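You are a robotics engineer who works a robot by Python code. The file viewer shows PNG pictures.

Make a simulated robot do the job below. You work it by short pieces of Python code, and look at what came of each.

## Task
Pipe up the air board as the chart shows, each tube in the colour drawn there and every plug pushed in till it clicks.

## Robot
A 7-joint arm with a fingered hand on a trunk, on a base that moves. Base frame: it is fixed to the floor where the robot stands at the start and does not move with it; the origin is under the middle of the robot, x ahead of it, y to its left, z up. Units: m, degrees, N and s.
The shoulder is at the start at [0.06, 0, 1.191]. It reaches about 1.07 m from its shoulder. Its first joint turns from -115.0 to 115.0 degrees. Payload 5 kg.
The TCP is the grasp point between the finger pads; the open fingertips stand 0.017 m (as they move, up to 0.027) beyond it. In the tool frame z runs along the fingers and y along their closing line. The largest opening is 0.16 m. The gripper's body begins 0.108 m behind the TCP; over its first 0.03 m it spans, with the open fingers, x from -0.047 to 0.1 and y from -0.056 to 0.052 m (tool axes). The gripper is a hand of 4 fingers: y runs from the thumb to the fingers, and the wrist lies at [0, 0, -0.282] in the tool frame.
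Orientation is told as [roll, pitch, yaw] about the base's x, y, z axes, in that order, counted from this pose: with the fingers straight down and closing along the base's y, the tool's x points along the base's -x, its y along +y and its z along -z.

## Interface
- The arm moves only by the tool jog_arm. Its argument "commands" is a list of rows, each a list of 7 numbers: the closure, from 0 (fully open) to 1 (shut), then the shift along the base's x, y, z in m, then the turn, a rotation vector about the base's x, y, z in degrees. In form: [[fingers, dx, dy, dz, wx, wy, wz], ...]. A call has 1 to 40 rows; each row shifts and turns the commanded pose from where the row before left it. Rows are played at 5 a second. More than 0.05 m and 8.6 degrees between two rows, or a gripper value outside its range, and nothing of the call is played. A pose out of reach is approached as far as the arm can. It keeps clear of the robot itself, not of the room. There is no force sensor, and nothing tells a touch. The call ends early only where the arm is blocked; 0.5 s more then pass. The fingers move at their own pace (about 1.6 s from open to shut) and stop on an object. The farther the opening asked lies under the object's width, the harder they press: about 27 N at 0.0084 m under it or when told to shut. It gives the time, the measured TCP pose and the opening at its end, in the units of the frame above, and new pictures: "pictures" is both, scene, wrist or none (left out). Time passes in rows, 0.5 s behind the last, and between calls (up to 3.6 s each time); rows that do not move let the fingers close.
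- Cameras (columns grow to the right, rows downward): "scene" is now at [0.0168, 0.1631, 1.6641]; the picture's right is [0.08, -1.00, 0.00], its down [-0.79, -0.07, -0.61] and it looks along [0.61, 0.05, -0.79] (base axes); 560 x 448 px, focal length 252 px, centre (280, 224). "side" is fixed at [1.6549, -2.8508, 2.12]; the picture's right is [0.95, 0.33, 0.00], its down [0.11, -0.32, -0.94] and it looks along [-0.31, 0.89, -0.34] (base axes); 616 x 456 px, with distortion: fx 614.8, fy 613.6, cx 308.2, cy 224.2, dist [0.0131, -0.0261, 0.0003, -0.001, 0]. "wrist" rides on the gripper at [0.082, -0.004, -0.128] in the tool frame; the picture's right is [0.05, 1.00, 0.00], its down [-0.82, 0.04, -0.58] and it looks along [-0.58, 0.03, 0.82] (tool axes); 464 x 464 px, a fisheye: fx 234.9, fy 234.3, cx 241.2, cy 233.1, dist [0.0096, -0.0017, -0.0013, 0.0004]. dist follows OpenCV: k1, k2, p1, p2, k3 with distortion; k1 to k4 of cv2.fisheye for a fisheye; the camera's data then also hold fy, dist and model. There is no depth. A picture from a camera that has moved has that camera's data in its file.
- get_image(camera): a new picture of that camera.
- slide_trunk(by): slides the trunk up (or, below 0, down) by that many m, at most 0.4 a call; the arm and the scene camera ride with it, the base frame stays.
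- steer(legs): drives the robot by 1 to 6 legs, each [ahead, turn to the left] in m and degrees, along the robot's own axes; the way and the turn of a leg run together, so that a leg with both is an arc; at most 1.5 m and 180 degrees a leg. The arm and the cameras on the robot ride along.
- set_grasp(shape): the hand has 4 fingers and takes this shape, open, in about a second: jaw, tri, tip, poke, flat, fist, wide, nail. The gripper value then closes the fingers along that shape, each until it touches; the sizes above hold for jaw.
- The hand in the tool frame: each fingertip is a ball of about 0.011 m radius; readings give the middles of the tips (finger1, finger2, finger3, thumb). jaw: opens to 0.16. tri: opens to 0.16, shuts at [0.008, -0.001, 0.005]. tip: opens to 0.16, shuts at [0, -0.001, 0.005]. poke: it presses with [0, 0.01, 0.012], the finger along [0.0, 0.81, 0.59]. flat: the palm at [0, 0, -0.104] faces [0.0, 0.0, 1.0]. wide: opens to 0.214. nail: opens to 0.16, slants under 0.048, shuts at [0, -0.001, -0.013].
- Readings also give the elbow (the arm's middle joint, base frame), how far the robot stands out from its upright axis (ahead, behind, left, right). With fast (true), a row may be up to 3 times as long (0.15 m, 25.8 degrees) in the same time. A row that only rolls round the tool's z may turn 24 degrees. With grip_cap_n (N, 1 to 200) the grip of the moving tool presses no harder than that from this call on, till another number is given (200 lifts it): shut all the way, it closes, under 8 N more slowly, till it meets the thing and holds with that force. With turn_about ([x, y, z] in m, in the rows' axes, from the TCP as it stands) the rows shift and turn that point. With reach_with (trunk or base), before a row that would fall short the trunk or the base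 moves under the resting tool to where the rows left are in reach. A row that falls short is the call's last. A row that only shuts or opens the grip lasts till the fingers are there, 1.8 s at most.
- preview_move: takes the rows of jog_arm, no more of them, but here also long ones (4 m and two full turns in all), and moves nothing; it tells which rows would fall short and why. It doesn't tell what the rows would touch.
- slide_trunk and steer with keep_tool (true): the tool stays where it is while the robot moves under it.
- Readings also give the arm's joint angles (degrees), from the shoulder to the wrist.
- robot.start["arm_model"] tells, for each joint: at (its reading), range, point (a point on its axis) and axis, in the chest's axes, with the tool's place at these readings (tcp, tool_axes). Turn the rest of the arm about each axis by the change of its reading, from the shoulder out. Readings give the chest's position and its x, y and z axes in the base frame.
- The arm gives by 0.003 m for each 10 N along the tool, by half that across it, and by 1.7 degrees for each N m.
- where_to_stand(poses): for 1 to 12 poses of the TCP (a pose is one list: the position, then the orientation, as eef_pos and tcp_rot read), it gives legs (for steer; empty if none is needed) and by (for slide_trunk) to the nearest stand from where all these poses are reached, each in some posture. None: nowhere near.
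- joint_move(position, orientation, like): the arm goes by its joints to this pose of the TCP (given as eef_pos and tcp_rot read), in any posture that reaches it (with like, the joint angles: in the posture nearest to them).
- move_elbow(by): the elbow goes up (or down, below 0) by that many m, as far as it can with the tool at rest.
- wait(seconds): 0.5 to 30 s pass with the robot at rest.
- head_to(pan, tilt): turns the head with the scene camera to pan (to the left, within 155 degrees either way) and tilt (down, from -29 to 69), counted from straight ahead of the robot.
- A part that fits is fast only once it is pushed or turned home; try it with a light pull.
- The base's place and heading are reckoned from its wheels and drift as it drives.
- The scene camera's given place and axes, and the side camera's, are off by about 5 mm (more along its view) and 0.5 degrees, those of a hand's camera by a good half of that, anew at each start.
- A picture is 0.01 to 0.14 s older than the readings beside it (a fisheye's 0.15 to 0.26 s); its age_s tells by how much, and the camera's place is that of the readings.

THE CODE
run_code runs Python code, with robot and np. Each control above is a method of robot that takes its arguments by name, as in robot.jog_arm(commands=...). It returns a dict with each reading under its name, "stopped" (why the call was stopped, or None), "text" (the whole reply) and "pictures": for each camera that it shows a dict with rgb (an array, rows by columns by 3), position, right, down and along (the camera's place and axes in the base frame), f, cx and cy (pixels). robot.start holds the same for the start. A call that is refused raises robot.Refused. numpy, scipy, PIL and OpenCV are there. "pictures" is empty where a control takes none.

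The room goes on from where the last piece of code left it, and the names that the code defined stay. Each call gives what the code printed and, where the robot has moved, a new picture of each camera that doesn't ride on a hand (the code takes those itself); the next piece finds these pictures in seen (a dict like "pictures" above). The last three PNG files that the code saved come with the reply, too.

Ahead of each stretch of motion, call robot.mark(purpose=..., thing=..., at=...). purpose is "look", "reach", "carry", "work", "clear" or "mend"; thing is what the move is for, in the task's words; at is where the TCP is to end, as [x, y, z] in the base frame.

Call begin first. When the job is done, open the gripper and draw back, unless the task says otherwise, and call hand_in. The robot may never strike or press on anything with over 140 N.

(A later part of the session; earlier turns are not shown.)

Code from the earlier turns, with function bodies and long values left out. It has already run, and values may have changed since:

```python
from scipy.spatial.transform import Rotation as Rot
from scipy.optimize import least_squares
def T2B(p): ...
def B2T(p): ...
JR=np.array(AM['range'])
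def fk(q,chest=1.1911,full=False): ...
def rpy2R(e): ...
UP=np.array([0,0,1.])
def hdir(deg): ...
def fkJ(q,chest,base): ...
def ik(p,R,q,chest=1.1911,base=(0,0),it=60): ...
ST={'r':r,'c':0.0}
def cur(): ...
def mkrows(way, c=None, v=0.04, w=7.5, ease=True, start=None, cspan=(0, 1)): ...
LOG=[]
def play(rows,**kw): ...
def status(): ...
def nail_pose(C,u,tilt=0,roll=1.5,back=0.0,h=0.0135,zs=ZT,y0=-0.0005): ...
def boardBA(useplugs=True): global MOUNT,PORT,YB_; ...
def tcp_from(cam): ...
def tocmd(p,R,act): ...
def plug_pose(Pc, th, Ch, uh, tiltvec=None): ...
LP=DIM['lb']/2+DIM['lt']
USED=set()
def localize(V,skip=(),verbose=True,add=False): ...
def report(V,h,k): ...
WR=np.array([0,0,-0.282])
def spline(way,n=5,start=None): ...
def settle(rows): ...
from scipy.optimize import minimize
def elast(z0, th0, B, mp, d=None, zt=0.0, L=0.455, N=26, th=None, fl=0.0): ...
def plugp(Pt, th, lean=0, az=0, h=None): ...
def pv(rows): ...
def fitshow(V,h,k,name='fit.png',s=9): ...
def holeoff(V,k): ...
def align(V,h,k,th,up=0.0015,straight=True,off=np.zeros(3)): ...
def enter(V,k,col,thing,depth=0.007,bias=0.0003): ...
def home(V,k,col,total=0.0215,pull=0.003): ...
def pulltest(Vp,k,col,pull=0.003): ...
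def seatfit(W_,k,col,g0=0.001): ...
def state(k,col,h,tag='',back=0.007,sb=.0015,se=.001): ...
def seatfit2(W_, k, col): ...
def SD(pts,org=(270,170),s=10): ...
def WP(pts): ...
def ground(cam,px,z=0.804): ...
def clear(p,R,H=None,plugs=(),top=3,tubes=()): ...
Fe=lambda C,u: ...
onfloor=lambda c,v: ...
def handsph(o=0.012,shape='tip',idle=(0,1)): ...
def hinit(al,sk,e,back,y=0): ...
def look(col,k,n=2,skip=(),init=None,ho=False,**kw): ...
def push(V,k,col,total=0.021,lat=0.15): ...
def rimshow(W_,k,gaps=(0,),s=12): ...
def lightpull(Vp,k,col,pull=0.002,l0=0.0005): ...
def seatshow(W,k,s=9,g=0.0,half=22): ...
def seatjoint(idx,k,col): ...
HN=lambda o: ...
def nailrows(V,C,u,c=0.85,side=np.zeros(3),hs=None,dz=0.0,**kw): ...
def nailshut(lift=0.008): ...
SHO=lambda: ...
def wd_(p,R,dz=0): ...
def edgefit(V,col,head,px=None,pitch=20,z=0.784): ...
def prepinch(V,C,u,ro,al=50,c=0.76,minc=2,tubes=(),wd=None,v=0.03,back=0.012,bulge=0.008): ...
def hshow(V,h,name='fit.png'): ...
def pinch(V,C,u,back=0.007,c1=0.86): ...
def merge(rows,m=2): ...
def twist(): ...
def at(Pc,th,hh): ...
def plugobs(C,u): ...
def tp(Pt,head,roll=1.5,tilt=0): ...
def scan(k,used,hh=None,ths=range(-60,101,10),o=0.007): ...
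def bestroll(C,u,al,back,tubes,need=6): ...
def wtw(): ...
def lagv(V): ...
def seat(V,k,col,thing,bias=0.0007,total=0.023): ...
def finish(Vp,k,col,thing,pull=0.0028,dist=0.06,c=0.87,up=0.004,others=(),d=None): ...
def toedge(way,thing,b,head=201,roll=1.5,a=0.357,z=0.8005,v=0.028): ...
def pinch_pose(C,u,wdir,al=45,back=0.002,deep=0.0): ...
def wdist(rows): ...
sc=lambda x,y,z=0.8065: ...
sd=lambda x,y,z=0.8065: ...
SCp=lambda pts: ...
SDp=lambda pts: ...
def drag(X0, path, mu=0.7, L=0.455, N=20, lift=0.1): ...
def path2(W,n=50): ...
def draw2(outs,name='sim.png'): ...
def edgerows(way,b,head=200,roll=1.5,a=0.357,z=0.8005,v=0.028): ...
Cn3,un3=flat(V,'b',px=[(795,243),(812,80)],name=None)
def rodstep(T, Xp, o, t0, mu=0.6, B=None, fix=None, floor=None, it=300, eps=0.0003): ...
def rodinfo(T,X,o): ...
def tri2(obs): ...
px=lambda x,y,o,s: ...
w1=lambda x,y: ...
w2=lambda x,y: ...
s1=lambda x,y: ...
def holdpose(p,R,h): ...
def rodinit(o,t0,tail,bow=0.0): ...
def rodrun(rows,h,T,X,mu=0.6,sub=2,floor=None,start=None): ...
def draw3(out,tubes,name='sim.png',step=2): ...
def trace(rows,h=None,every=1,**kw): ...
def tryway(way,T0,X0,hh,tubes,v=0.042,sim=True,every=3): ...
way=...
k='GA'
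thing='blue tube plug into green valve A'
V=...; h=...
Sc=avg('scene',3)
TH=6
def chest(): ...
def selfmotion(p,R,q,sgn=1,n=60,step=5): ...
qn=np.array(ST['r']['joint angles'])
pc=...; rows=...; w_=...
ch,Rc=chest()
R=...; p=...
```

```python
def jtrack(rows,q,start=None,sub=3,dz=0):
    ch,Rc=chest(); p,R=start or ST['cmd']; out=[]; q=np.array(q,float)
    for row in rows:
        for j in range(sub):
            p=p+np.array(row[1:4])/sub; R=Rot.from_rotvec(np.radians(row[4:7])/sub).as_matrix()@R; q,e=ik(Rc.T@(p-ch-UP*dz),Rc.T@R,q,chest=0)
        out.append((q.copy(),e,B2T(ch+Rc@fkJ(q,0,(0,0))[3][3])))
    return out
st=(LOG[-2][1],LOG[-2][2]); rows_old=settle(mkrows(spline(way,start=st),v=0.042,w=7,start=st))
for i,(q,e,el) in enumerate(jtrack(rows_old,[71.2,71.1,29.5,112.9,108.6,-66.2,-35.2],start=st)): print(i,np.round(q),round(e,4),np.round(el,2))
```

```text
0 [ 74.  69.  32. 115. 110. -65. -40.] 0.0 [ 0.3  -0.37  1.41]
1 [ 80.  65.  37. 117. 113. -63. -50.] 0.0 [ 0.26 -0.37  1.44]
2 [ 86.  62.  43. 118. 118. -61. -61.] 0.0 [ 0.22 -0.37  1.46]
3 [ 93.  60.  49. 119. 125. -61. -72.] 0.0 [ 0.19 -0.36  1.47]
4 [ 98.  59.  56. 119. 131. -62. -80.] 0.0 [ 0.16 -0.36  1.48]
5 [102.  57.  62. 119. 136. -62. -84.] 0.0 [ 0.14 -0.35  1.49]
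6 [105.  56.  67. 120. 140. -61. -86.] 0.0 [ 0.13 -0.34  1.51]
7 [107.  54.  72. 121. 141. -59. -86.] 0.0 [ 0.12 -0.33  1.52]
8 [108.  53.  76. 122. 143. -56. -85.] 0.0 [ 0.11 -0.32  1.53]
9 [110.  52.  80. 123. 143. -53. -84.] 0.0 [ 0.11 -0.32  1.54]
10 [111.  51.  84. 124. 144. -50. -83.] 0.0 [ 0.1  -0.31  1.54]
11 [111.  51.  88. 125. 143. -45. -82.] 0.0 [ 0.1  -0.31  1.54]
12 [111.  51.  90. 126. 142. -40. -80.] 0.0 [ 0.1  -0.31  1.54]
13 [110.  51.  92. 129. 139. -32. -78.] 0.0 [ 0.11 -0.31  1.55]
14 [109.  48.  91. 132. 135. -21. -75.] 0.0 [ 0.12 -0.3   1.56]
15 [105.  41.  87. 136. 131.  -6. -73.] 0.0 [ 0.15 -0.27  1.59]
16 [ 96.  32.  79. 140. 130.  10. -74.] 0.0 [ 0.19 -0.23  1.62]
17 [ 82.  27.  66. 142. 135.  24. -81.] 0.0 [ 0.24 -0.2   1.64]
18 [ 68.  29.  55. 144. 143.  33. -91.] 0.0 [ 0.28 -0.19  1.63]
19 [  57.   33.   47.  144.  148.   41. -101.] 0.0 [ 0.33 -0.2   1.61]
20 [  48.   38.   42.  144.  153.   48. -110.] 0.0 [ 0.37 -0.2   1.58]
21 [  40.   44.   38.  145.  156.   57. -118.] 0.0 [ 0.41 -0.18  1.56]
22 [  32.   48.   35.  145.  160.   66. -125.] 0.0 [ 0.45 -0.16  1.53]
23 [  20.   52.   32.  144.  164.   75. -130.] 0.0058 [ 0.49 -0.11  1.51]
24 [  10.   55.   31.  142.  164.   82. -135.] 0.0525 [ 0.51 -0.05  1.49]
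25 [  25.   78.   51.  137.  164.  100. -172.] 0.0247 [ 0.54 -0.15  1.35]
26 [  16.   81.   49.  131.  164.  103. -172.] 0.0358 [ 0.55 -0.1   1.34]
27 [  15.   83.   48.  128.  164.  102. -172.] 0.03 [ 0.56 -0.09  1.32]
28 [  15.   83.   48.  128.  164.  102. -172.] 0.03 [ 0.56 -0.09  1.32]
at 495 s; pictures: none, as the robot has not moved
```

```python
ch,Rc=chest()
def FK(q): p,R=fk(q,0); return ch+Rc@p,Rc@R
def jline(qa,qb,h,n=21):
    o=[]
    for f in np.linspace(0,1,n):
        q=qa+(qb-qa)*f; p,R=FK(q); u=R@h[1]; o.append(np.r_[B2T(p),B2T(-u),B2T(ch+Rc@fkJ(q,0,(0,0))[3][3]),B2T(R[:,2])])
    return np.array(o)
def branch(p,R,seed,n=14):
    out=[]
    for sg in (1,-1):
        for q,el in selfmotion(p,R,seed,sg,n=n*2,step=6)[::2]:
            if ((q>=JR[:,0]+4)&(q<=JR[:,1]-4)).all() and np.linalg.norm(FK(q)[0]-p)<1e-3: out.append((q,el))
    return out
res=[]
for Pt,ln,th in (([0.68,0.08,1.10],10,4),([0.69,0.0,1.18],15,4),([0.70,-0.07,1.22],20,4),([0.72,-0.07,1.25],10,10),([0.70,0.05,1.22],10,10)):
    w1_=[plugp([0.66,0.2,0.95],4,4,-86,h),plugp(Pt,th,ln,-86,h)]; rw=mkrows(spline(w1_),v=0.042,w=7); tr=jtrack(rw,qn); qa=tr[-1][0]; print(Pt,np.round(qa),round(tr[-1][1],4),np.round(tr[-1][2],2),pv(rw))
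    for Pe,le,te in (([0.70,-0.07,1.21],20,13),([0.72,-0.10,1.21],25,20),([0.70,-0.05,1.25],20,13)):
        pe,Re=plugp(Pe,te,le,-86,h); q0_,e=ik(Rc.T@(pe-ch),Rc.T@Re,[70,80,90,135,10,-60,40],chest=0); best=None
        for qb,el in branch(pe,Re,q0_):
            if qb[5]>-15: continue
            o=jline(qa,qb,h); dev=np.linalg.norm(o[:,:3]-np.linspace(o[0,:3],o[-1,:3],len(o)),axis=1).max(); lean=np.degrees(np.arccos(o[:,5])).max()
            if best is None or dev+lean*.002<best[0]: best=(dev+lean*.002,dev,lean,qb,el)
        if best: print('   ',Pe,'dev %.3f lean %.0f'%best[1:3],np.round(best[3]),np.round(best[4],2))
```

```text
[0.68, 0.08, 1.1] [-87.  89. -81. 147. 129.  88. -17.] 0.0399 [0.24 0.37 1.3 ] would fall short: row 2, 6, 7, 8 (row 2: the arm would meet the robot's body; short by 0.011 m and 1.0 degrees; the last pose is i
    [0.7, -0.07, 1.21] dev 0.539 lean 97 [ 91.  25.  67. 140. -63. -33. 135.] [ 0.21 -0.19  1.65]
    [0.7, -0.05, 1.25] dev 0.561 lean 107 [104.  28.  87. 140. -68. -22. 137.] [ 0.17 -0.2   1.64]
[0.69, 0.0, 1.18] [-68.  79. -95. 147. 103. 110. -33.] 0.0198 [0.36 0.32 1.38] would fall short: row 2, 5, 6, 7, 8, 9, 10 (row 2: the arm would meet the robot's body; short by 0.014 m and 1.0 degrees; the last
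    [0.7, -0.07, 1.21] dev 0.537 lean 103 [ 91.  25.  67. 140. -63. -33. 135.] [ 0.21 -0.19  1.65]
    [0.7, -0.05, 1.25] dev 0.567 lean 92 [102.  63.  98. 140.  76. -19. -23.] [ 0.14 -0.36  1.48]
[0.7, -0.07, 1.22] [-51.  73. -98. 143.  86. 125. -44.] 0.0 [0.44 0.25 1.42] would fall short: row 2, 5, 6, 7, 8, 9, 10, 11, 12 (row 2: the arm would meet the robot's body; short by 0.013 m and 1.0 degrees; 
    [0.7, -0.07, 1.21] dev 0.536 lean 88 [102.  68.  91. 140.  69. -18. -23.] [ 0.14 -0.37  1.45]
    [0.7, -0.05, 1.25] dev 0.525 lean 86 [102.  63.  98. 140.  76. -19. -23.] [ 0.14 -0.36  1.48]
[0.72, -0.07, 1.25] [ -52.   71. -102.  138.   84.  121.  -49.] 0.0 [0.43 0.25 1.44] would fall short: row 2, 3, 7, 8, 9, 10, 11, 12 (row 2: the arm would meet the robot's body; short by 0.011 m and 1.0 degrees; ano
    [0.7, -0.07, 1.21] dev 0.550 lean 83 [102.  68.  91. 140.  69. -18. -23.] [ 0.14 -0.37  1.45]
    [0.7, -0.05, 1.25] dev 0.540 lean 81 [102.  63.  98. 140.  76. -19. -23.] [ 0.14 -0.36  1.48]
[0.7, 0.05, 1.22] [ -77.   73. -101.  146.  101.   99.  -31.] 0.0 [0.3  0.33 1.42] would fall short: row 2, 5, 6, 7, 8, 9, 10 (row 2: the arm would meet the robot's body; short by 0.014 m and 1.0 degrees; another 
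    [0.7, -0.07, 1.21] dev 0.532 lean 95 [ 91.  25.  67. 140. -63. -33. 135.] [ 0.21 -0.19  1.65]
    [0.7, -0.05, 1.25] dev 0.576 lean 88 [102.  63.  98. 140.  76. -19. -23.] [ 0.14 -0.36  1.48]
at 495 s; pictures: scene, side
```

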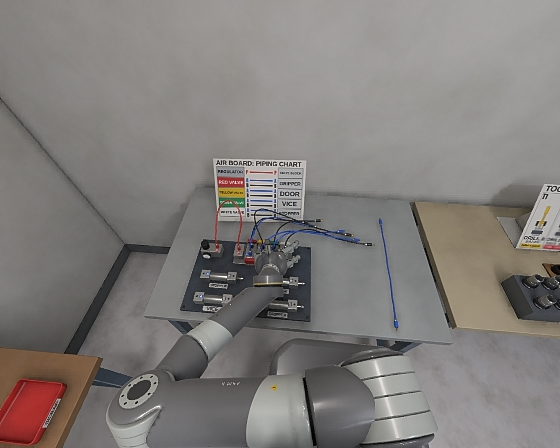

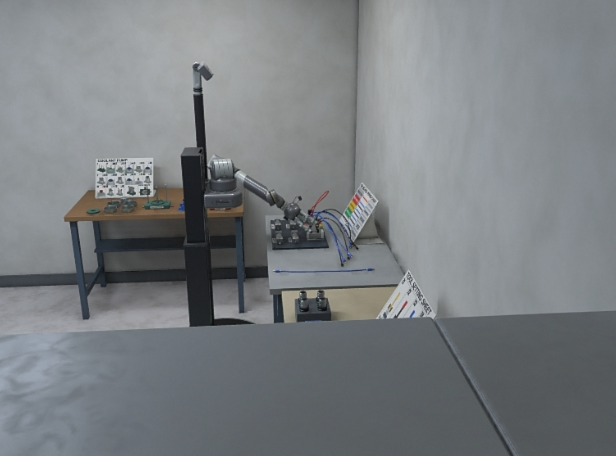

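```python
def smrange(p,R,seed,d=np.zeros(3)):
    out=[]
    for sg in (1,-1):
        out+=selfmotion(p-d,R,seed,sg,n=24,step=4)[::(1 if sg==1 else -1)][::-1]
    return out
pf,Rf=plug_pose(PORT[k]+UP*(LP-0.023),4,*h)
def at_q5(p,R,d,t5=158):
    q,e=ik(Rc.T@(p-ch-d),Rc.T@R,qn,chest=0)
    o_=selfmotion(p-d,R,q,1,n=30,step=2)+selfmotion(p-d,R,q,-1,n=30,step=2); j=np.argmin([abs(q[4]-t5) for q,_ in o_]); return np.round(o_[j][0]),np.round(o_[j][1]+B2T(d),3)
for dz in (0,-0.05,-0.1,-0.15,-0.2,-0.25): print('trunk',dz,at_q5(pf,Rf,UP*dz,162))
for da,db in ((-0.05,0),(-0.1,0),(0.04,0),(0,0.1),(0,-0.1)): print('base',da,db,at_q5(pf,Rf,T2B([da,db,0]),162))
print(B2T(Sc['position']),B2T(ch))
for rw in ([[1,0,0,0.01,0,0,0]]*3,[[1,0,0,-0.004,0,0,0]]*8,[[1,0,0,0.04,0,0,0]]*8): print(robot.preview_move(commands=rw)['text'].split('\n')[0])
```

```text
trunk 0 (array([-115.,  115.,  -57.,  124.,  162.,   38.,   23.]), array([0.063, 0.307, 1.114]))
trunk -0.05 (array([-110.,  105.,  -59.,  129.,  162.,   40.,   10.]), array([0.081, 0.343, 1.133]))
trunk -0.1 (array([-106.,   93.,  -61.,  134.,  162.,   41.,   -3.]), array([0.102, 0.365, 1.162]))
trunk -0.15 (array([-103.,   80.,  -63.,  137.,  162.,   40.,  -15.]), array([0.121, 0.366, 1.199]))
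trunk -0.2 (array([-102.,   68.,  -66.,  139.,  162.,   36.,  -24.]), array([0.131, 0.348, 1.23 ]))
trunk -0.25 (array([-104.,   56.,  -71.,  141.,  162.,   31.,  -33.]), array([0.133, 0.313, 1.253]))
base -0.05 0 (array([-104.,  114.,  -60.,  118.,  162.,   39.,   16.]), array([0.072, 0.327, 1.123]))
base -0.1 0 (array([-95., 113., -64., 112., 162.,  39.,  11.]), array([0.078, 0.335, 1.133]))
base 0.04 0 (array([-122.,  115.,  -53.,  128.,  162.,   35.,   27.]), array([0.059, 0.29 , 1.117]))
base 0 0.1 (array([-124.,  134.,  -50.,  131.,  162.,   53.,   35.]), array([0.054, 0.315, 1.011]))
base 0 -0.1 (array([-111.,  104.,  -58.,  114.,  162.,   21.,   21.]), array([0.074, 0.242, 1.184]))
[0.1306 0.148  1.7727] [ 0.1145 -0.0157  1.2999]
every row is in reach
would fall short: row 8 (row 8: the arm would meet the robot's body; short by 0.004 m and 0.0 degrees; another posture of the arm reaches the last pose; with reach_with the robot looks for a place from which the rows are in reach)
would fall short: row 7 (row 7: the arm would meet the robot's body; short by 0.019 m and 0.0 degrees; another posture of the arm reaches the last pose; with reach_with the robot looks for a place from which the rows are in reach)
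at 495 s; pictures: scene, side
```

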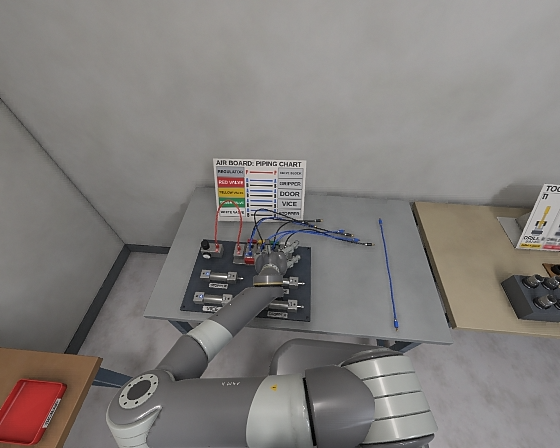

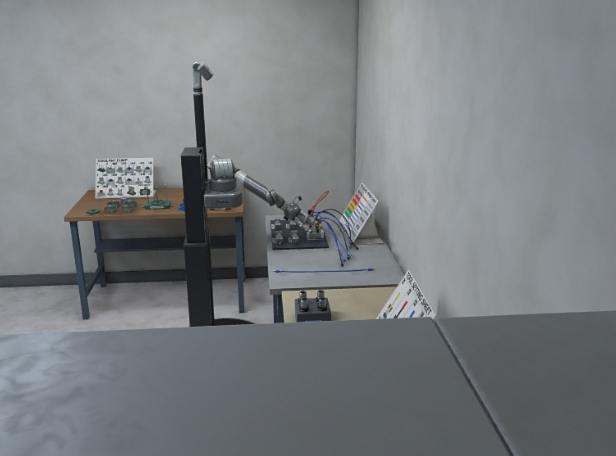

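```python
robot.mark(purpose='mend',thing='blue tube plug to green valve A (arm posture blocks the press)',at=[float(x) for x in ST['cmd'][0]+UP*0.012])
play([[1,0,0,0.006,0,0,0]]*2)
r=robot.slide_trunk(by=-0.14,keep_tool=True); ST['r']=r; print(r['stopped'],r['text'][:200]); status()
V,h=look('b',k,init=h)
```

```text
None clock: 498.1
eef_pos: [0.5303, 0.4614, 0.9149]
tcp_rot: [7.2, 52.8, -144.4]
opening: 0.0109
shape: tip
fingertips: [[0.0293, 0.0966, 0.0042], [0.0005, 0.0114, 0.0058], [-0.03, 0.103, 0.0018], [0.0002,
t 498.1 tcp [0.5303 0.4614 0.9149] T [0.6684 0.2175 0.9149] rot [7.2, 52.8, -144.4] open 0.0109 | meas-cmd mm [ 0.3  2.5 -1.3] deg [-0.29 -0.19 -0.15] q [-104.0, 74.9, -69.9, 137.9, 144.3, 38.1, -3.6]
loc {'stB': [0.1, 0.1], 'doA': [-0.1, -0.0]} dv [-0.94 -0.31 -1.51  0.06 -0.06  0.07]
   alpha 54.1 skew -4.4 e 0.2 back 8.2 y -1.7 tip [-26.1  -4.7  23.1] cost 396 483
tip-hole (a,b,z) mm [-2.2  0.7 22.3] lean (a,b) deg [-1.2 -0.1]
tcp(vis)-cmd mm [-0.3  1.1 -1.7]
at 498 s; pictures: scene, side, w.png, fit.png
```

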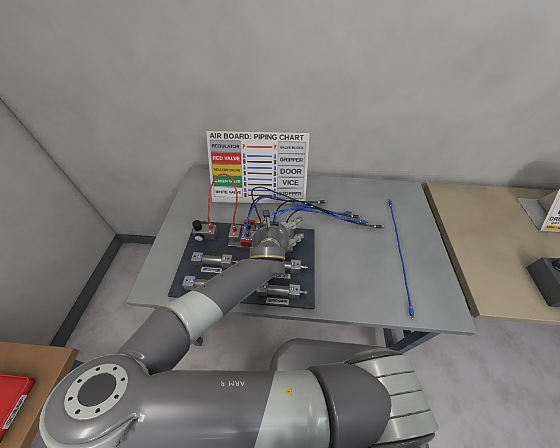

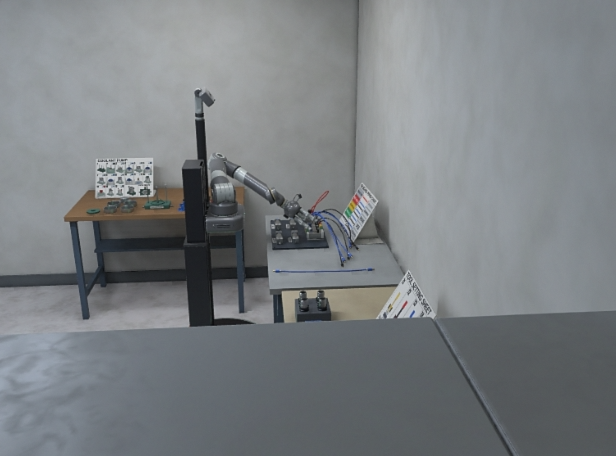

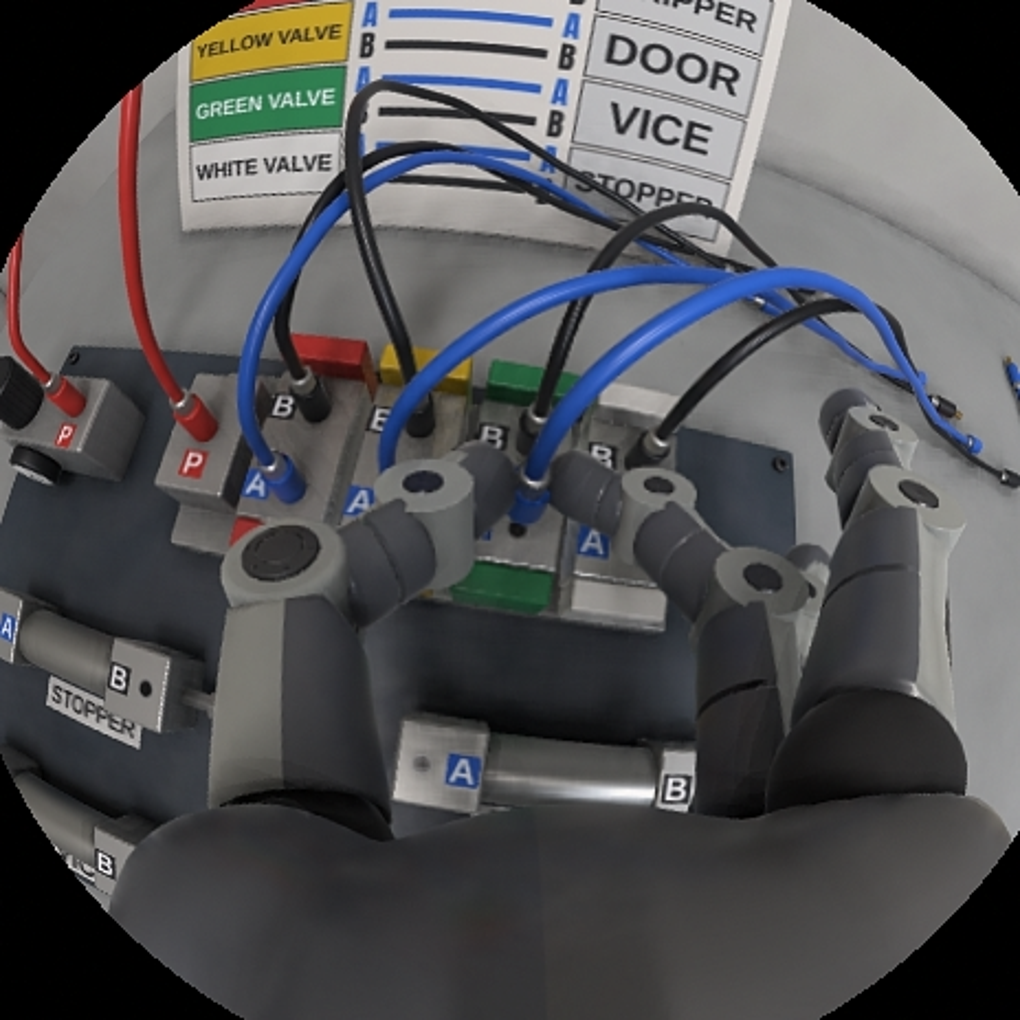

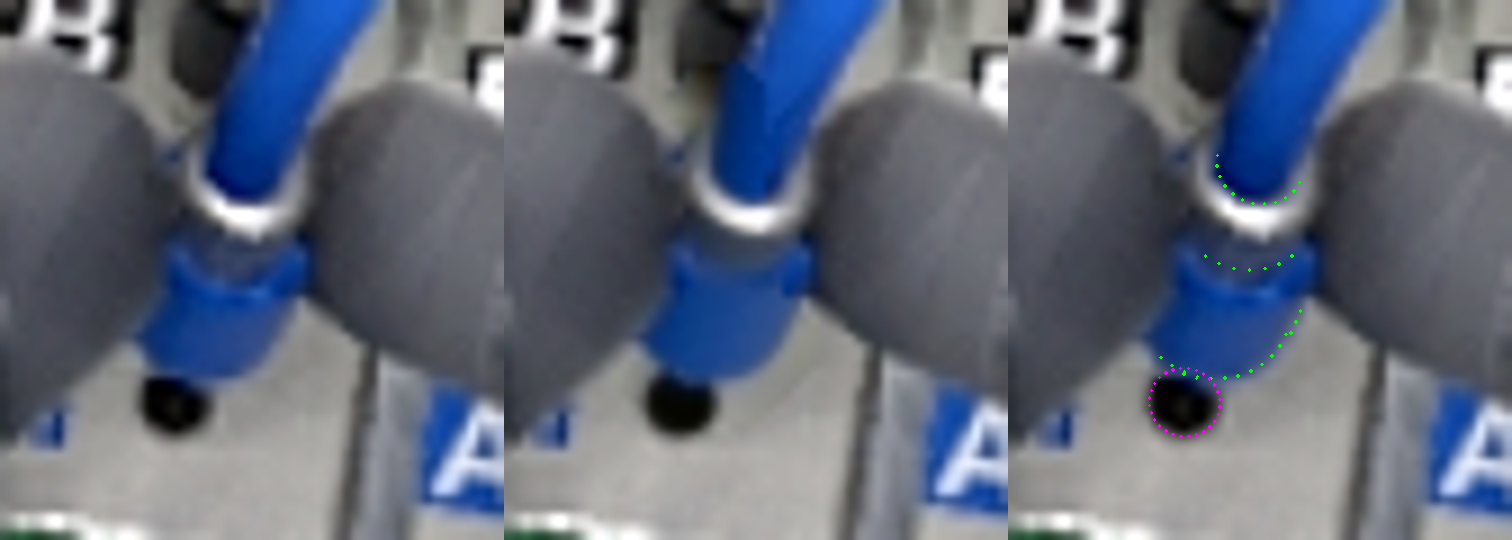

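```python
c_old=V['cam']; localize(V); V['tip'],_=report(V,h,k); print('cam shift',B2T(tcp_from(V['cam'])[0]-tcp_from(c_old)[0])*1e3)
TH=4; w_=hdir(203+TH); p,R=plug_pose(PORT[k]+w_*0.0006+UP*(LP+0.0025),TH,*h); pc,Rc_=tocmd(p,R,tcp_from(V['cam'])); rows=settle(mkrows([(pc,Rc_)],v=0.008,w=4))
t=pv(rows+[[1,0,0,-0.005,0,0,0]]*6); print(t)
if t.startswith('every'):
    robot.mark(purpose='carry',thing='blue tube plug to green valve A',at=[float(x) for x in pc])
    play(rows); status(); V,h=look('b',k,init=h,ho=True)
```

```text
loc {'stB': [0.1, 0.1], 'doA': [-0.1, -0.0]} dv [-0.94 -0.31 -1.51  0.06 -0.06  0.07]
tip-hole (a,b,z) mm [-2.2  0.7 22.3] lean (a,b) deg [-1.2 -0.1]
cam shift [0. 0. 0.]
every row is in reach
t 499.5 tcp [0.5296 0.4589 0.8951] T [0.6668 0.2155 0.8951] rot [7.5, 54.1, -143.5] open 0.011 | meas-cmd mm [-1.6  0.4 -1.3] deg [-0.2  -0.31 -0.  ] q [-104.2, 80.4, -67.7, 137.6, 148.6, 41.2, -4.0]
loc {'stB': [0.1, 0.1], 'doA': [-0.0, -0.1]} dv [-0.33 -1.05 -1.35  0.04 -0.07  0.17]
   alpha 55.0 skew -5.8 e -0.0 back 8.1 y -1.9 tip [-26.3  -5.7  22.4] cost 320 450
tip-hole (a,b,z) mm [-1.3  0.7  2.2] lean (a,b) deg [-0.8  1.3]
hole shift px [-0.52  0.62] mm [-0.6  0.3  0. ] gain 18
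tcp(vis)-cmd mm [-0.3  1.  -2.1]
at 499 s; pictures: scene, side, w.png, fit.png
```

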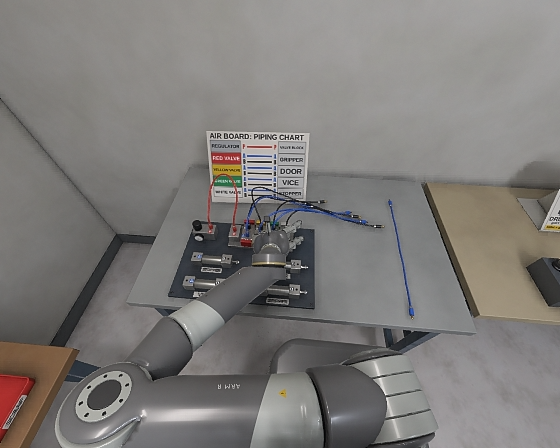

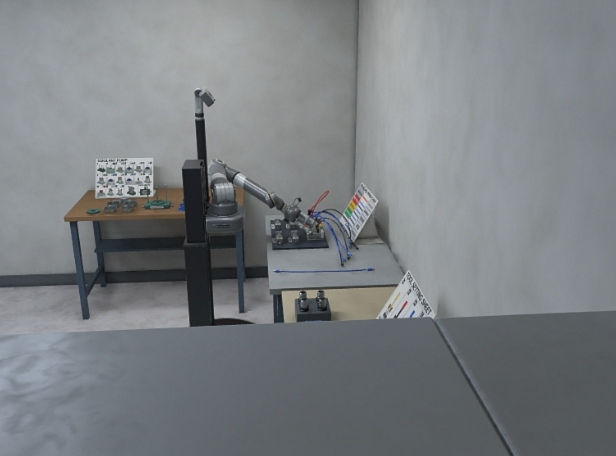

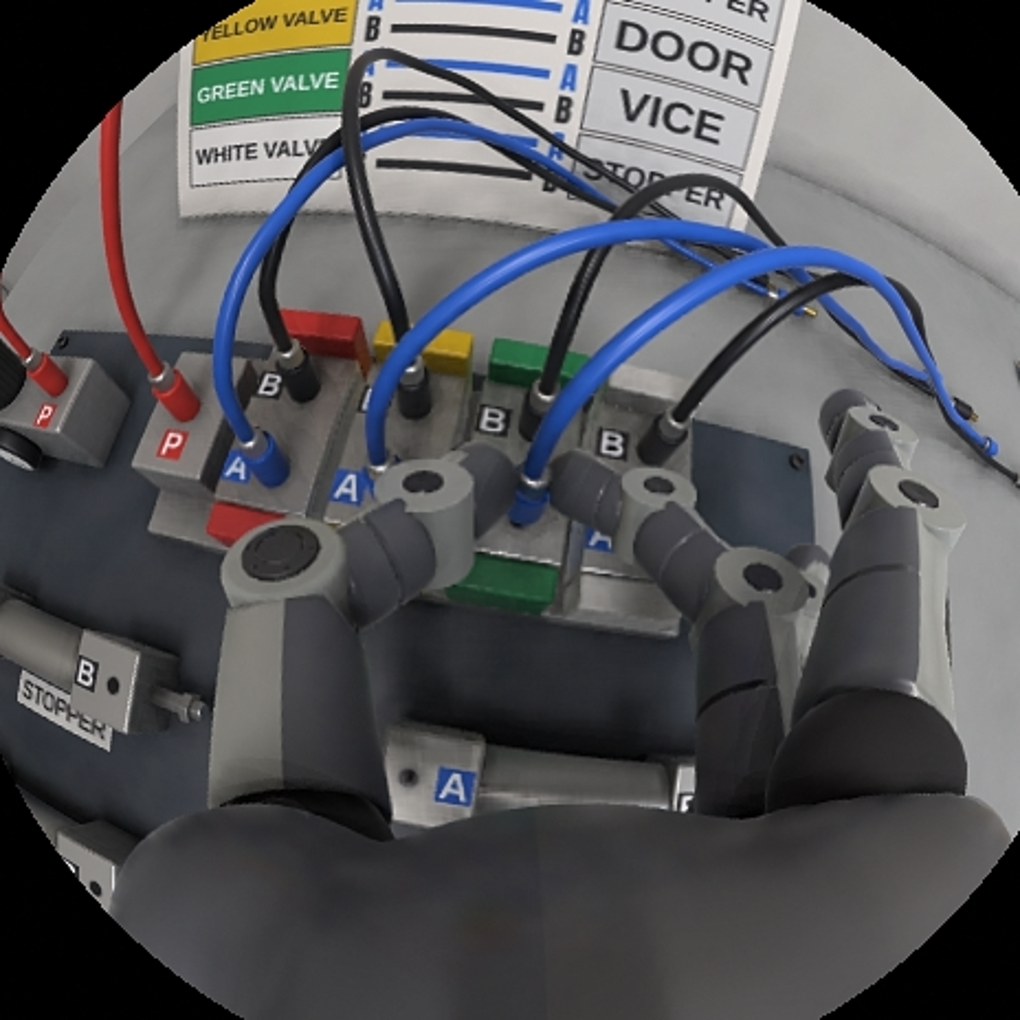

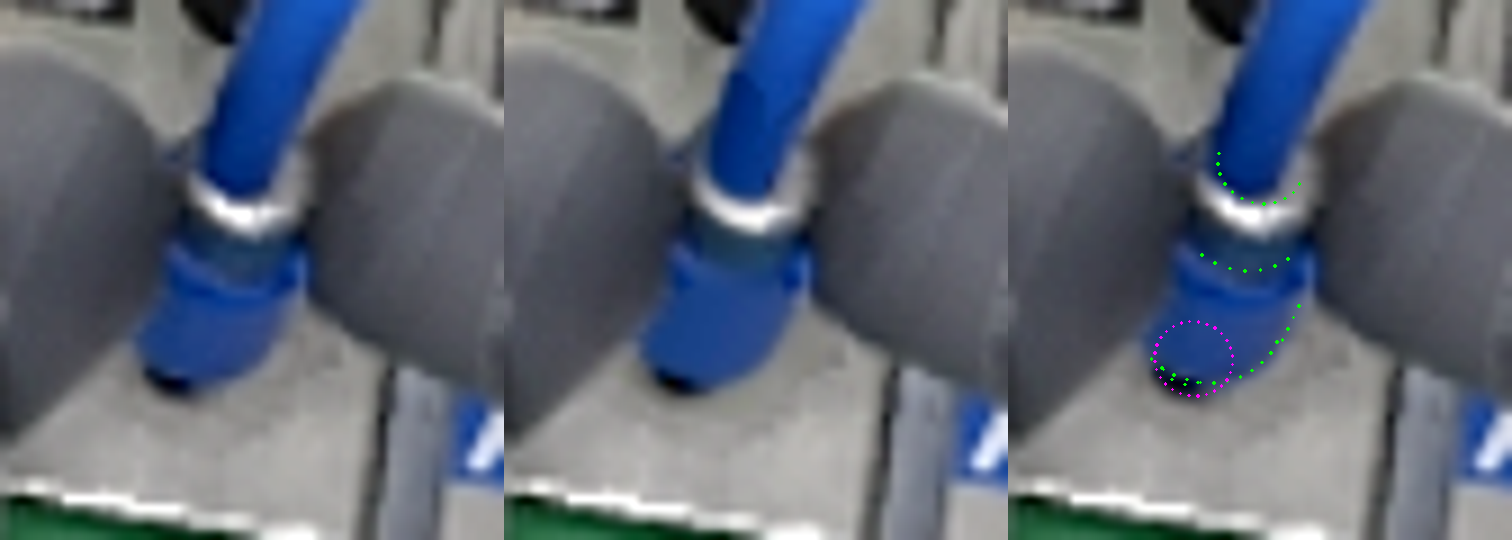

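```python
Vp,h=seat(V,k,'b',thing,total=0.0232); print(np.round(Vp['tips'],4))
```

```text
twist [ 0.32  0.18 -0.  ]
t 501.0 tcp [0.5302 0.4593 0.8878] T [0.6675 0.2156 0.8878] rot [7.4, 54.1, -143.6] open 0.011 | meas-cmd mm [-1.2  1.2  0.7] deg [-0.15 -0.27 -0.02] q [-104.1, 81.8, -66.9, 137.2, 149.8, 41.7, -3.8]
loc {'stB': [-0.1, 0.0], 'doA': [0.1, -0.0]} dv [ 0.42 -1.08  0.8   0.01  0.01  0.06]
   alpha 53.8 skew -4.5 e 0.4 back 8.1 y -1.7 tip [-25.8  -4.7  23.3] cost 338 453
tip-hole (a,b,z) mm [-0.1  0.3 -4.6] lean (a,b) deg [0.6 0.3]
tcp(vis)-cmd mm [-0.3  1.7  0.4]
ENTER lag 2.2 twist [ 0.26  0.17 -0.02]
t 502.4 tcp [0.5292 0.4597 0.8786] T [0.6668 0.2164 0.8786] rot [7.0, 54.8, -144.0] open 0.011 | meas-cmd mm [-2.2  1.6  7.7] deg [ 0.45 -0.7  -0.1 ] q [-104.2, 83.8, -65.8, 136.7, 151.9, 42.2, -3.3]
loc {'stB': [0.0, -0.0], 'doA': [-0.0, 0.0]} dv [ 0.08 -0.15 -0.42  0.   -0.04  0.  ]
   alpha 54.1 skew -3.7 e 0.7 back 8.0 y -1.6 tip [-25.7  -4.2  23.5] cost 429 459
tip-hole (a,b,z) mm [  0.5   0.3 -14.1] lean (a,b) deg [ 1.  -0.2]
tcp(vis)-cmd mm [-0.3  1.9  6.9]
PUSH depth -14.1 lag 9.1
enc lag 8.9 twist [-0.08  0.83 -0.1 ] [(1.9, 'valves', 'thn'), (8.3, 'fcaps', 'th0')]
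[[ 0.0293  0.0966  0.0042]
 [-0.0006  0.0133  0.0066]
 [-0.0299  0.1017  0.002 ]
 [ 0.0001 -0.0168  0.0028]]
at 502 s; pictures: scene, side, w.png, fit.png
```

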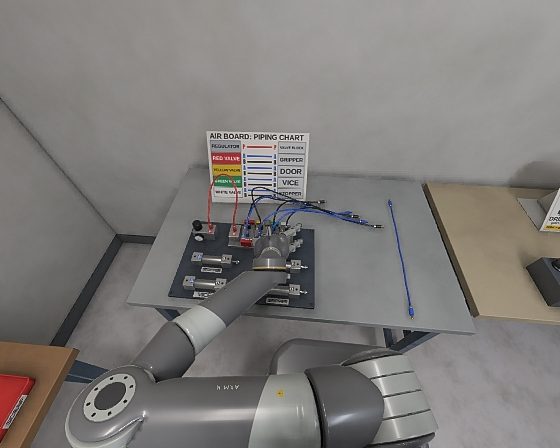

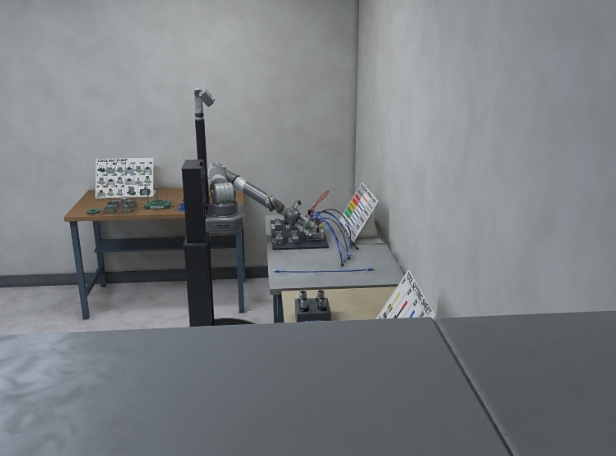

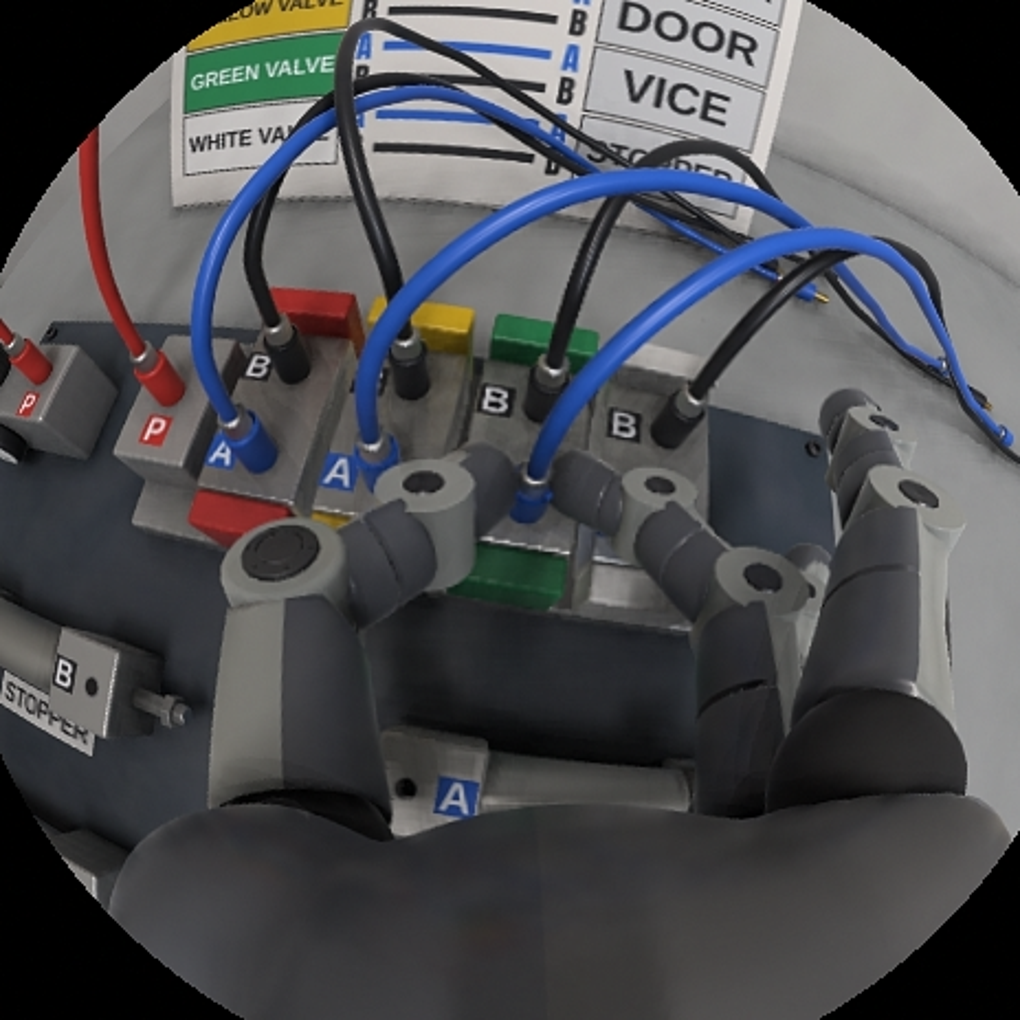

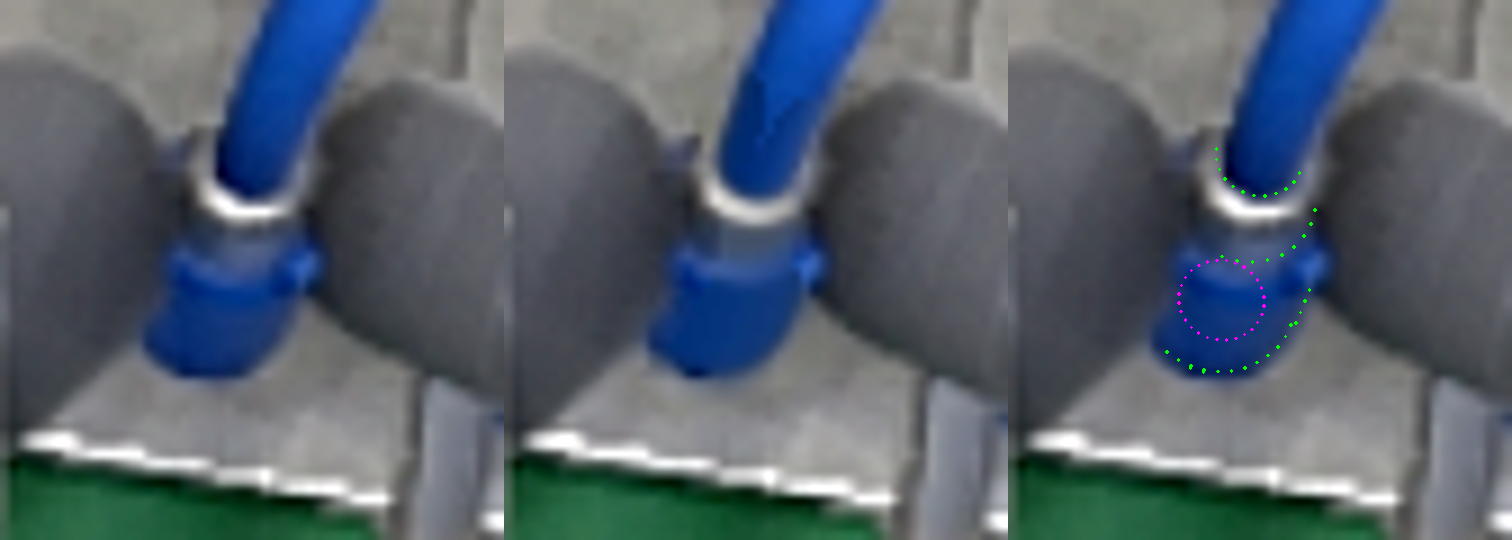

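```python
ST['l0']=-0.0003; p,R=ST['cmd']; dd=None
for d_ in (-R[:,2]*0.06+UP*0.004,-R[:,2]*0.045+UP*0.02,-R[:,2]*0.035+UP*0.035):
    t=pv([[1,0,0,0.011,0,0,0]]+[[.87]+list(map(float,d_*f))+[0,0,0] for f in (.15,.3,.35,.2)]); print(t)
    if t.startswith('every'): dd=d_; break
if dd is not None: W_=finish(Vp,k,'b',thing,others=[('GB','k'),('WB','k')],d=dd)
```

```text
would fall short: row 5 (row 5: the arm would meet the robot's body; short by 0.011 m and 0.0 degrees; another posture of the arm 
every row is in reach
PULL rise enc 0.3 vis 1.3 lag -2.5
((4.1, 'plug GA', 'th0'), 0) every row is in reach
t 506.0 tcp [0.4984 0.442  0.929 ] T [0.6315 0.2121 0.929 ] rot [7.5, 54.0, -143.5] open 0.0213 | meas-cmd mm [-0.6  0.8  1. ] deg [-0.26 -0.23 -0.  ] q [-106.9, 65.3, -66.9, 143.7, 158.8, 35.1, -20.8]
loc {'stB': [0.3, 0.0], 'doA': [-0.2, -0.0]} dv [-0.85  0.69 -2.07  0.05 -0.04  0.02]
GA gap -1.0 lean [ 1.9 -0.4] cost 218
GB gap -1.4 lean [ 1.5 -0.4] cost 654
WB gap -0.9 lean [ 1.8 -0.3] cost 293
at 506 s; pictures: scene, side, w.png, seat.png
```

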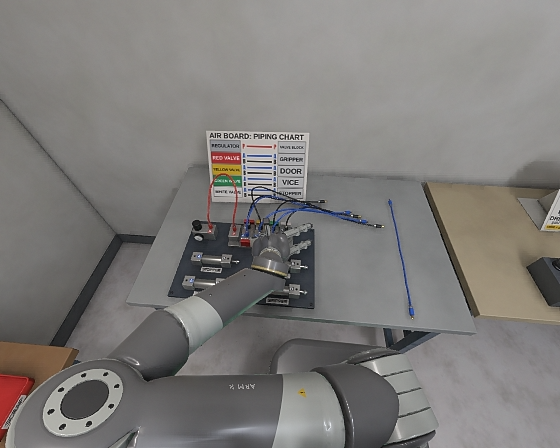

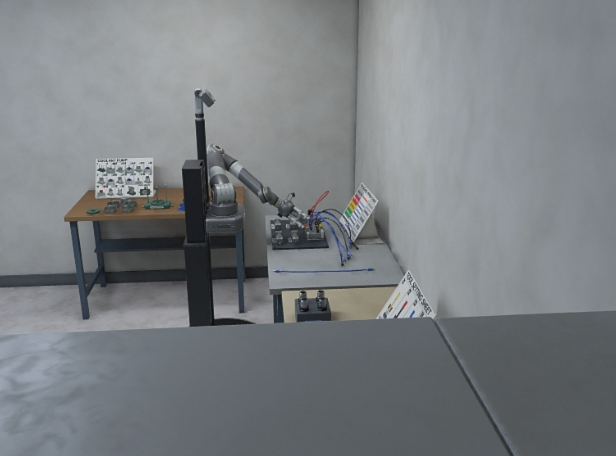

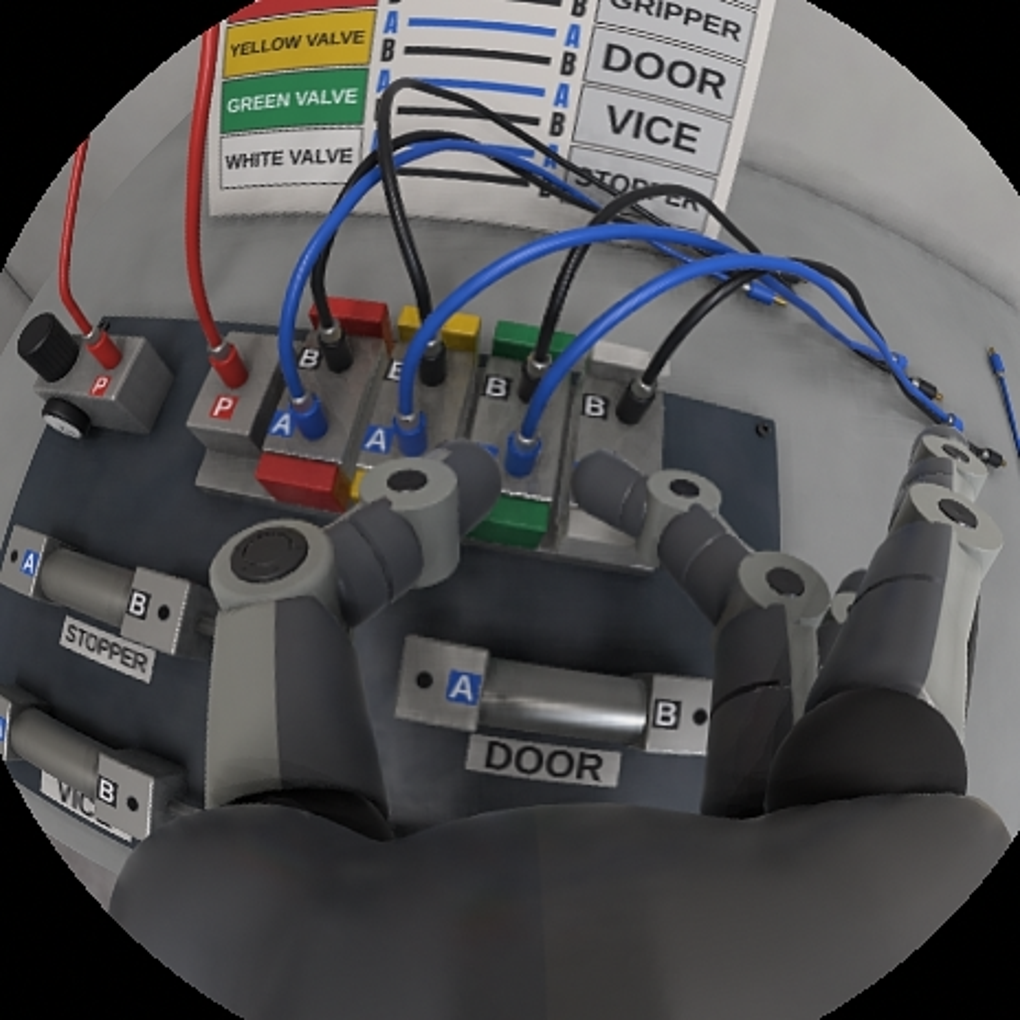

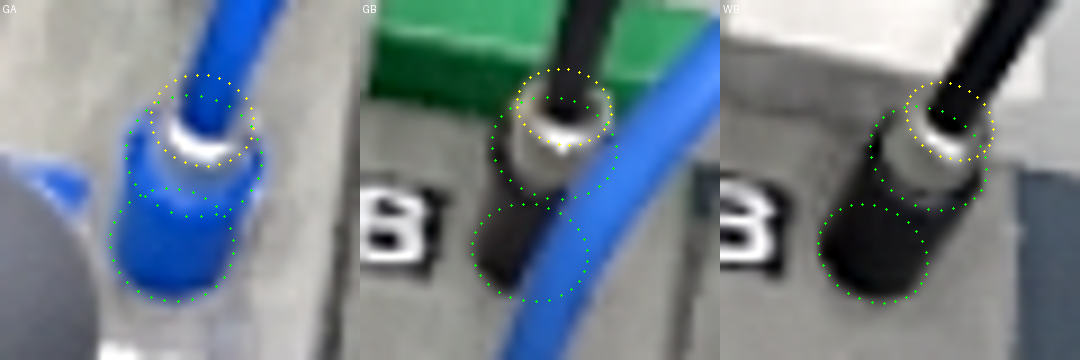

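```python
ch,Rc=chest(); ch=ch+UP*0.14; qa=np.array(ST['r']['joint angles'])
def FK(q): p,R=fk(q,0); return ch+Rc@p,Rc@R
C=Cn3.copy(); u=un3.copy(); pn,Rn=nail_pose(C,u,roll=2.0)
qe,e=ik(Rc.T@(pn+UP*0.20+T2B([0.05,0.02,0])-ch),Rc.T@Rn,[85,88,60,122,92,-78,-40],chest=0); print(np.round(qe),e)
def seginfo(qa,qb,n=13):
    o=[]
    for f in np.linspace(0,1,n):
        q=qa+(qb-qa)*f; p,R,P=fk(q,0,full=True); o.append(np.r_[B2T(ch+Rc@p),B2T(ch+Rc@P[3]),B2T(ch+Rc@(p+R@WR))])
    o=np.array(o); d=o[-1,:3]-o[0,:3]; t=np.clip((o[:,:3]-o[0,:3])@d/(d@d),0,1); dev=np.linalg.norm(o[:,:3]-o[0,:3]-t[:,None]*d,axis=1)
    return o,dev
def pcost(qs):
    c=0
    for a_,b_ in zip(qs[:-1],qs[1:]):
        o,dev=seginfo(a_,b_); c+=np.abs(b_-a_).max()/100+np.linalg.norm(np.diff(o[:,:3],axis=0),axis=1).sum()*2+np.linalg.norm(b_-a_)/400
        c+=300*(np.maximum(dev-0.13,0)**2).sum()+1000*(np.maximum(min(o[0,2],o[-1,2])-0.02-o[:,2],0)**2).sum()+1000*(np.maximum(np.where(o[:,1]>-0.05,1.05,0.98)-o[:,2],0)**2).sum()
        c+=500*(np.maximum(0.47-o[:,0],0)**2).sum()+500*(np.maximum(o[:,0]-0.78,0)**2).sum()+500*(np.maximum(0.40-o[:,6],0)**2).sum()+500*(np.maximum(1.12-o[:,[5,8]],0)**2).sum()
        c+=300*(np.maximum(0.17-np.hypot(o[:,3]-0.10,o[:,4]-0.15),0)**2).sum()
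    return c
for nv in (1,2):
    best=None
    for sd_ in range(3):
        rng=np.random.default_rng(sd_); x0=np.concatenate([np.clip(qa+(qe-qa)*(i+1)/(nv+1)+np.array([0,-50,0,0,0,0,0])+rng.normal(0,8,7),JR[:,0]+5,JR[:,1]-5) for i in range(nv)])
        s=minimize(lambda x:pcost([qa]+list(x.reshape(-1,7))+[qe]),x0,method='L-BFGS-B',bounds=[(l+4,h_-4) for l,h_ in JR]*nv,options=dict(maxiter=40,eps=.05))
        if best is None or s.fun<best.fun: best=s
    qs=[qa]+list(best.x.reshape(-1,7))+[qe]; print(nv,best.fun,[np.round(q).tolist() for q in qs[1:-1]])
    for a_,b_ in zip(qs[:-1],qs[1:]):
        o,dev=seginfo(a_,b_); print(np.round(o[::3],2),round(dev.max(),3))
    globals()['QS%d'%nv]=qs
```

```text
[ 97.  69.  77. 130. 120. -80. -32.] 7.763382682491991e-05
1 5.056737735992029 [[-30.0, -14.0, -31.0, 125.0, 160.0, -44.0, -25.0]]
[[ 0.63  0.21  1.07  0.11  0.34  1.45  0.4   0.2   1.23]
 [ 0.64  0.15  1.05  0.22  0.27  1.56  0.46  0.18  1.26]
 [ 0.66  0.1   1.09  0.27  0.15  1.64  0.52  0.14  1.33]
 [ 0.68  0.02  1.2   0.24  0.02  1.68  0.55  0.06  1.44]
 [ 0.66 -0.11  1.34  0.13 -0.06  1.69  0.51 -0.05  1.57]] 0.064
[[ 0.66 -0.11  1.34  0.13 -0.06  1.69  0.51 -0.05  1.57]
 [ 0.61 -0.2   1.21  0.26 -0.02  1.68  0.57 -0.05  1.44]
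 [ 0.52 -0.25  1.07  0.36 -0.12  1.63  0.58 -0.11  1.3 ]
 [ 0.47 -0.23  0.98  0.33 -0.28  1.54  0.55 -0.16  1.24]
 [ 0.51 -0.25  1.    0.17 -0.38  1.43  0.51 -0.24  1.28]] 0.051
2 3.967645023037049 [[-59.0, 18.0, -52.0, 143.0, 159.0, -9.0, -27.0], [37.0, 26.0, 35.0, 134.0, 139.0, -44.0, -30.0]]
[[ 0.63  0.21  1.07  0.11  0.34  1.45  0.4   0.2   1.23]
 [ 0.63  0.14  1.05  0.18  0.31  1.52  0.43  0.17  1.25]
 [ 0.62  0.07  1.05  0.24  0.25  1.58  0.46  0.13  1.27]
 [ 0.61  0.02  1.06  0.27  0.17  1.63  0.48  0.09  1.3 ]
 [ 0.59 -0.02  1.08  0.27  0.09  1.66  0.49  0.04  1.34]] 0.031
[[ 0.59 -0.02  1.08  0.27  0.09  1.66  0.49  0.04  1.34]
 [ 0.56 -0.06  1.05  0.32  0.06  1.66  0.51  0.02  1.31]
 [ 0.54 -0.08  1.02  0.35  0.01  1.65  0.53  0.    1.29]
 [ 0.53 -0.1   1.02  0.36 -0.05  1.64  0.54 -0.02  1.29]
 [ 0.54 -0.12  1.03  0.35 -0.12  1.64  0.55 -0.05  1.31]] 0.035
[[ 0.54 -0.12  1.03  0.35 -0.12  1.64  0.55 -0.05  1.31]
 [ 0.51 -0.14  1.    0.35 -0.2   1.6   0.55 -0.09  1.27]
 [ 0.49 -0.16  0.98  0.32 -0.28  1.55  0.55 -0.13  1.26]
 [ 0.5  -0.19  0.98  0.26 -0.34  1.49  0.53 -0.18  1.26]
 [ 0.51 -0.25  1.    0.17 -0.38  1.43  0.51 -0.24  1.28]] 0.05
at 506 s; pictures: none, as the robot has not moved
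```

```python
def R2rpy(R):
    s=least_squares(lambda x:Rot.from_matrix(rpy2R(x)@R.T).as_rotvec(),ST['r']['tcp_rot']); return [float(x) for x in s.x]
def jmove(q):
    ch_,Rc_=chest(); p,R=fk(q,0); p,R=ch_+Rc_@p,Rc_@R; rp=R2rpy(R); assert Rot.from_matrix(rpy2R(rp)@R.T).magnitude()<1e-3
    r=robot.joint_move(position=[float(x) for x in p],orientation=rp,like=[float(x) for x in q]); ST['r']=r; ST['cmd']=(p,R); print(r['stopped']); status()
robot.mark(purpose='reach',thing='plug of the last blue tube',at=[float(x) for x in pn])
r=robot.slide_trunk(by=0.14); ST['r']=r; ST['cmd']=(ST['cmd'][0]+UP*0.14,ST['cmd'][1]); status()
try:
    jmove(QS2[1]); jmove(QS2[2])
except robot.Refused as e: print('REF',e)
```

```text
t 508.3 tcp [0.4981 0.4414 1.0676] T [0.631  0.2117 1.0676] rot [7.5, 54.2, -143.4] open 0.0213 | meas-cmd mm [-0.9  0.2 -0.4] deg [-0.14 -0.39  0.1 ] q [-106.9, 65.3, -66.8, 143.7, 159.1, 35.0, -21.0]
None
t 511.7 tcp [0.554  0.2106 1.0807] T [ 0.5922 -0.0226  1.0807] rot [2.1, 25.0, 175.9] open 0.0212 | meas-cmd mm [ 0.8  0.3 -0.5] deg [-0.24  0.2   0.09] q [-55.2, 16.6, -47.6, 143.0, 148.0, -9.4, -15.9]
None
t 517.1 tcp [0.5458 0.0994 1.032 ] T [ 0.5413 -0.1218  1.032 ] rot [14.4, 0.1, -166.1] open 0.0212 | meas-cmd mm [-1.6 -0.  -0.3] deg [ 0.05  0.08 -0.28] q [36.1, 25.6, 33.2, 133.6, 139.8, -43.0, -30.2]
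at 517 s; pictures: scene, side
```

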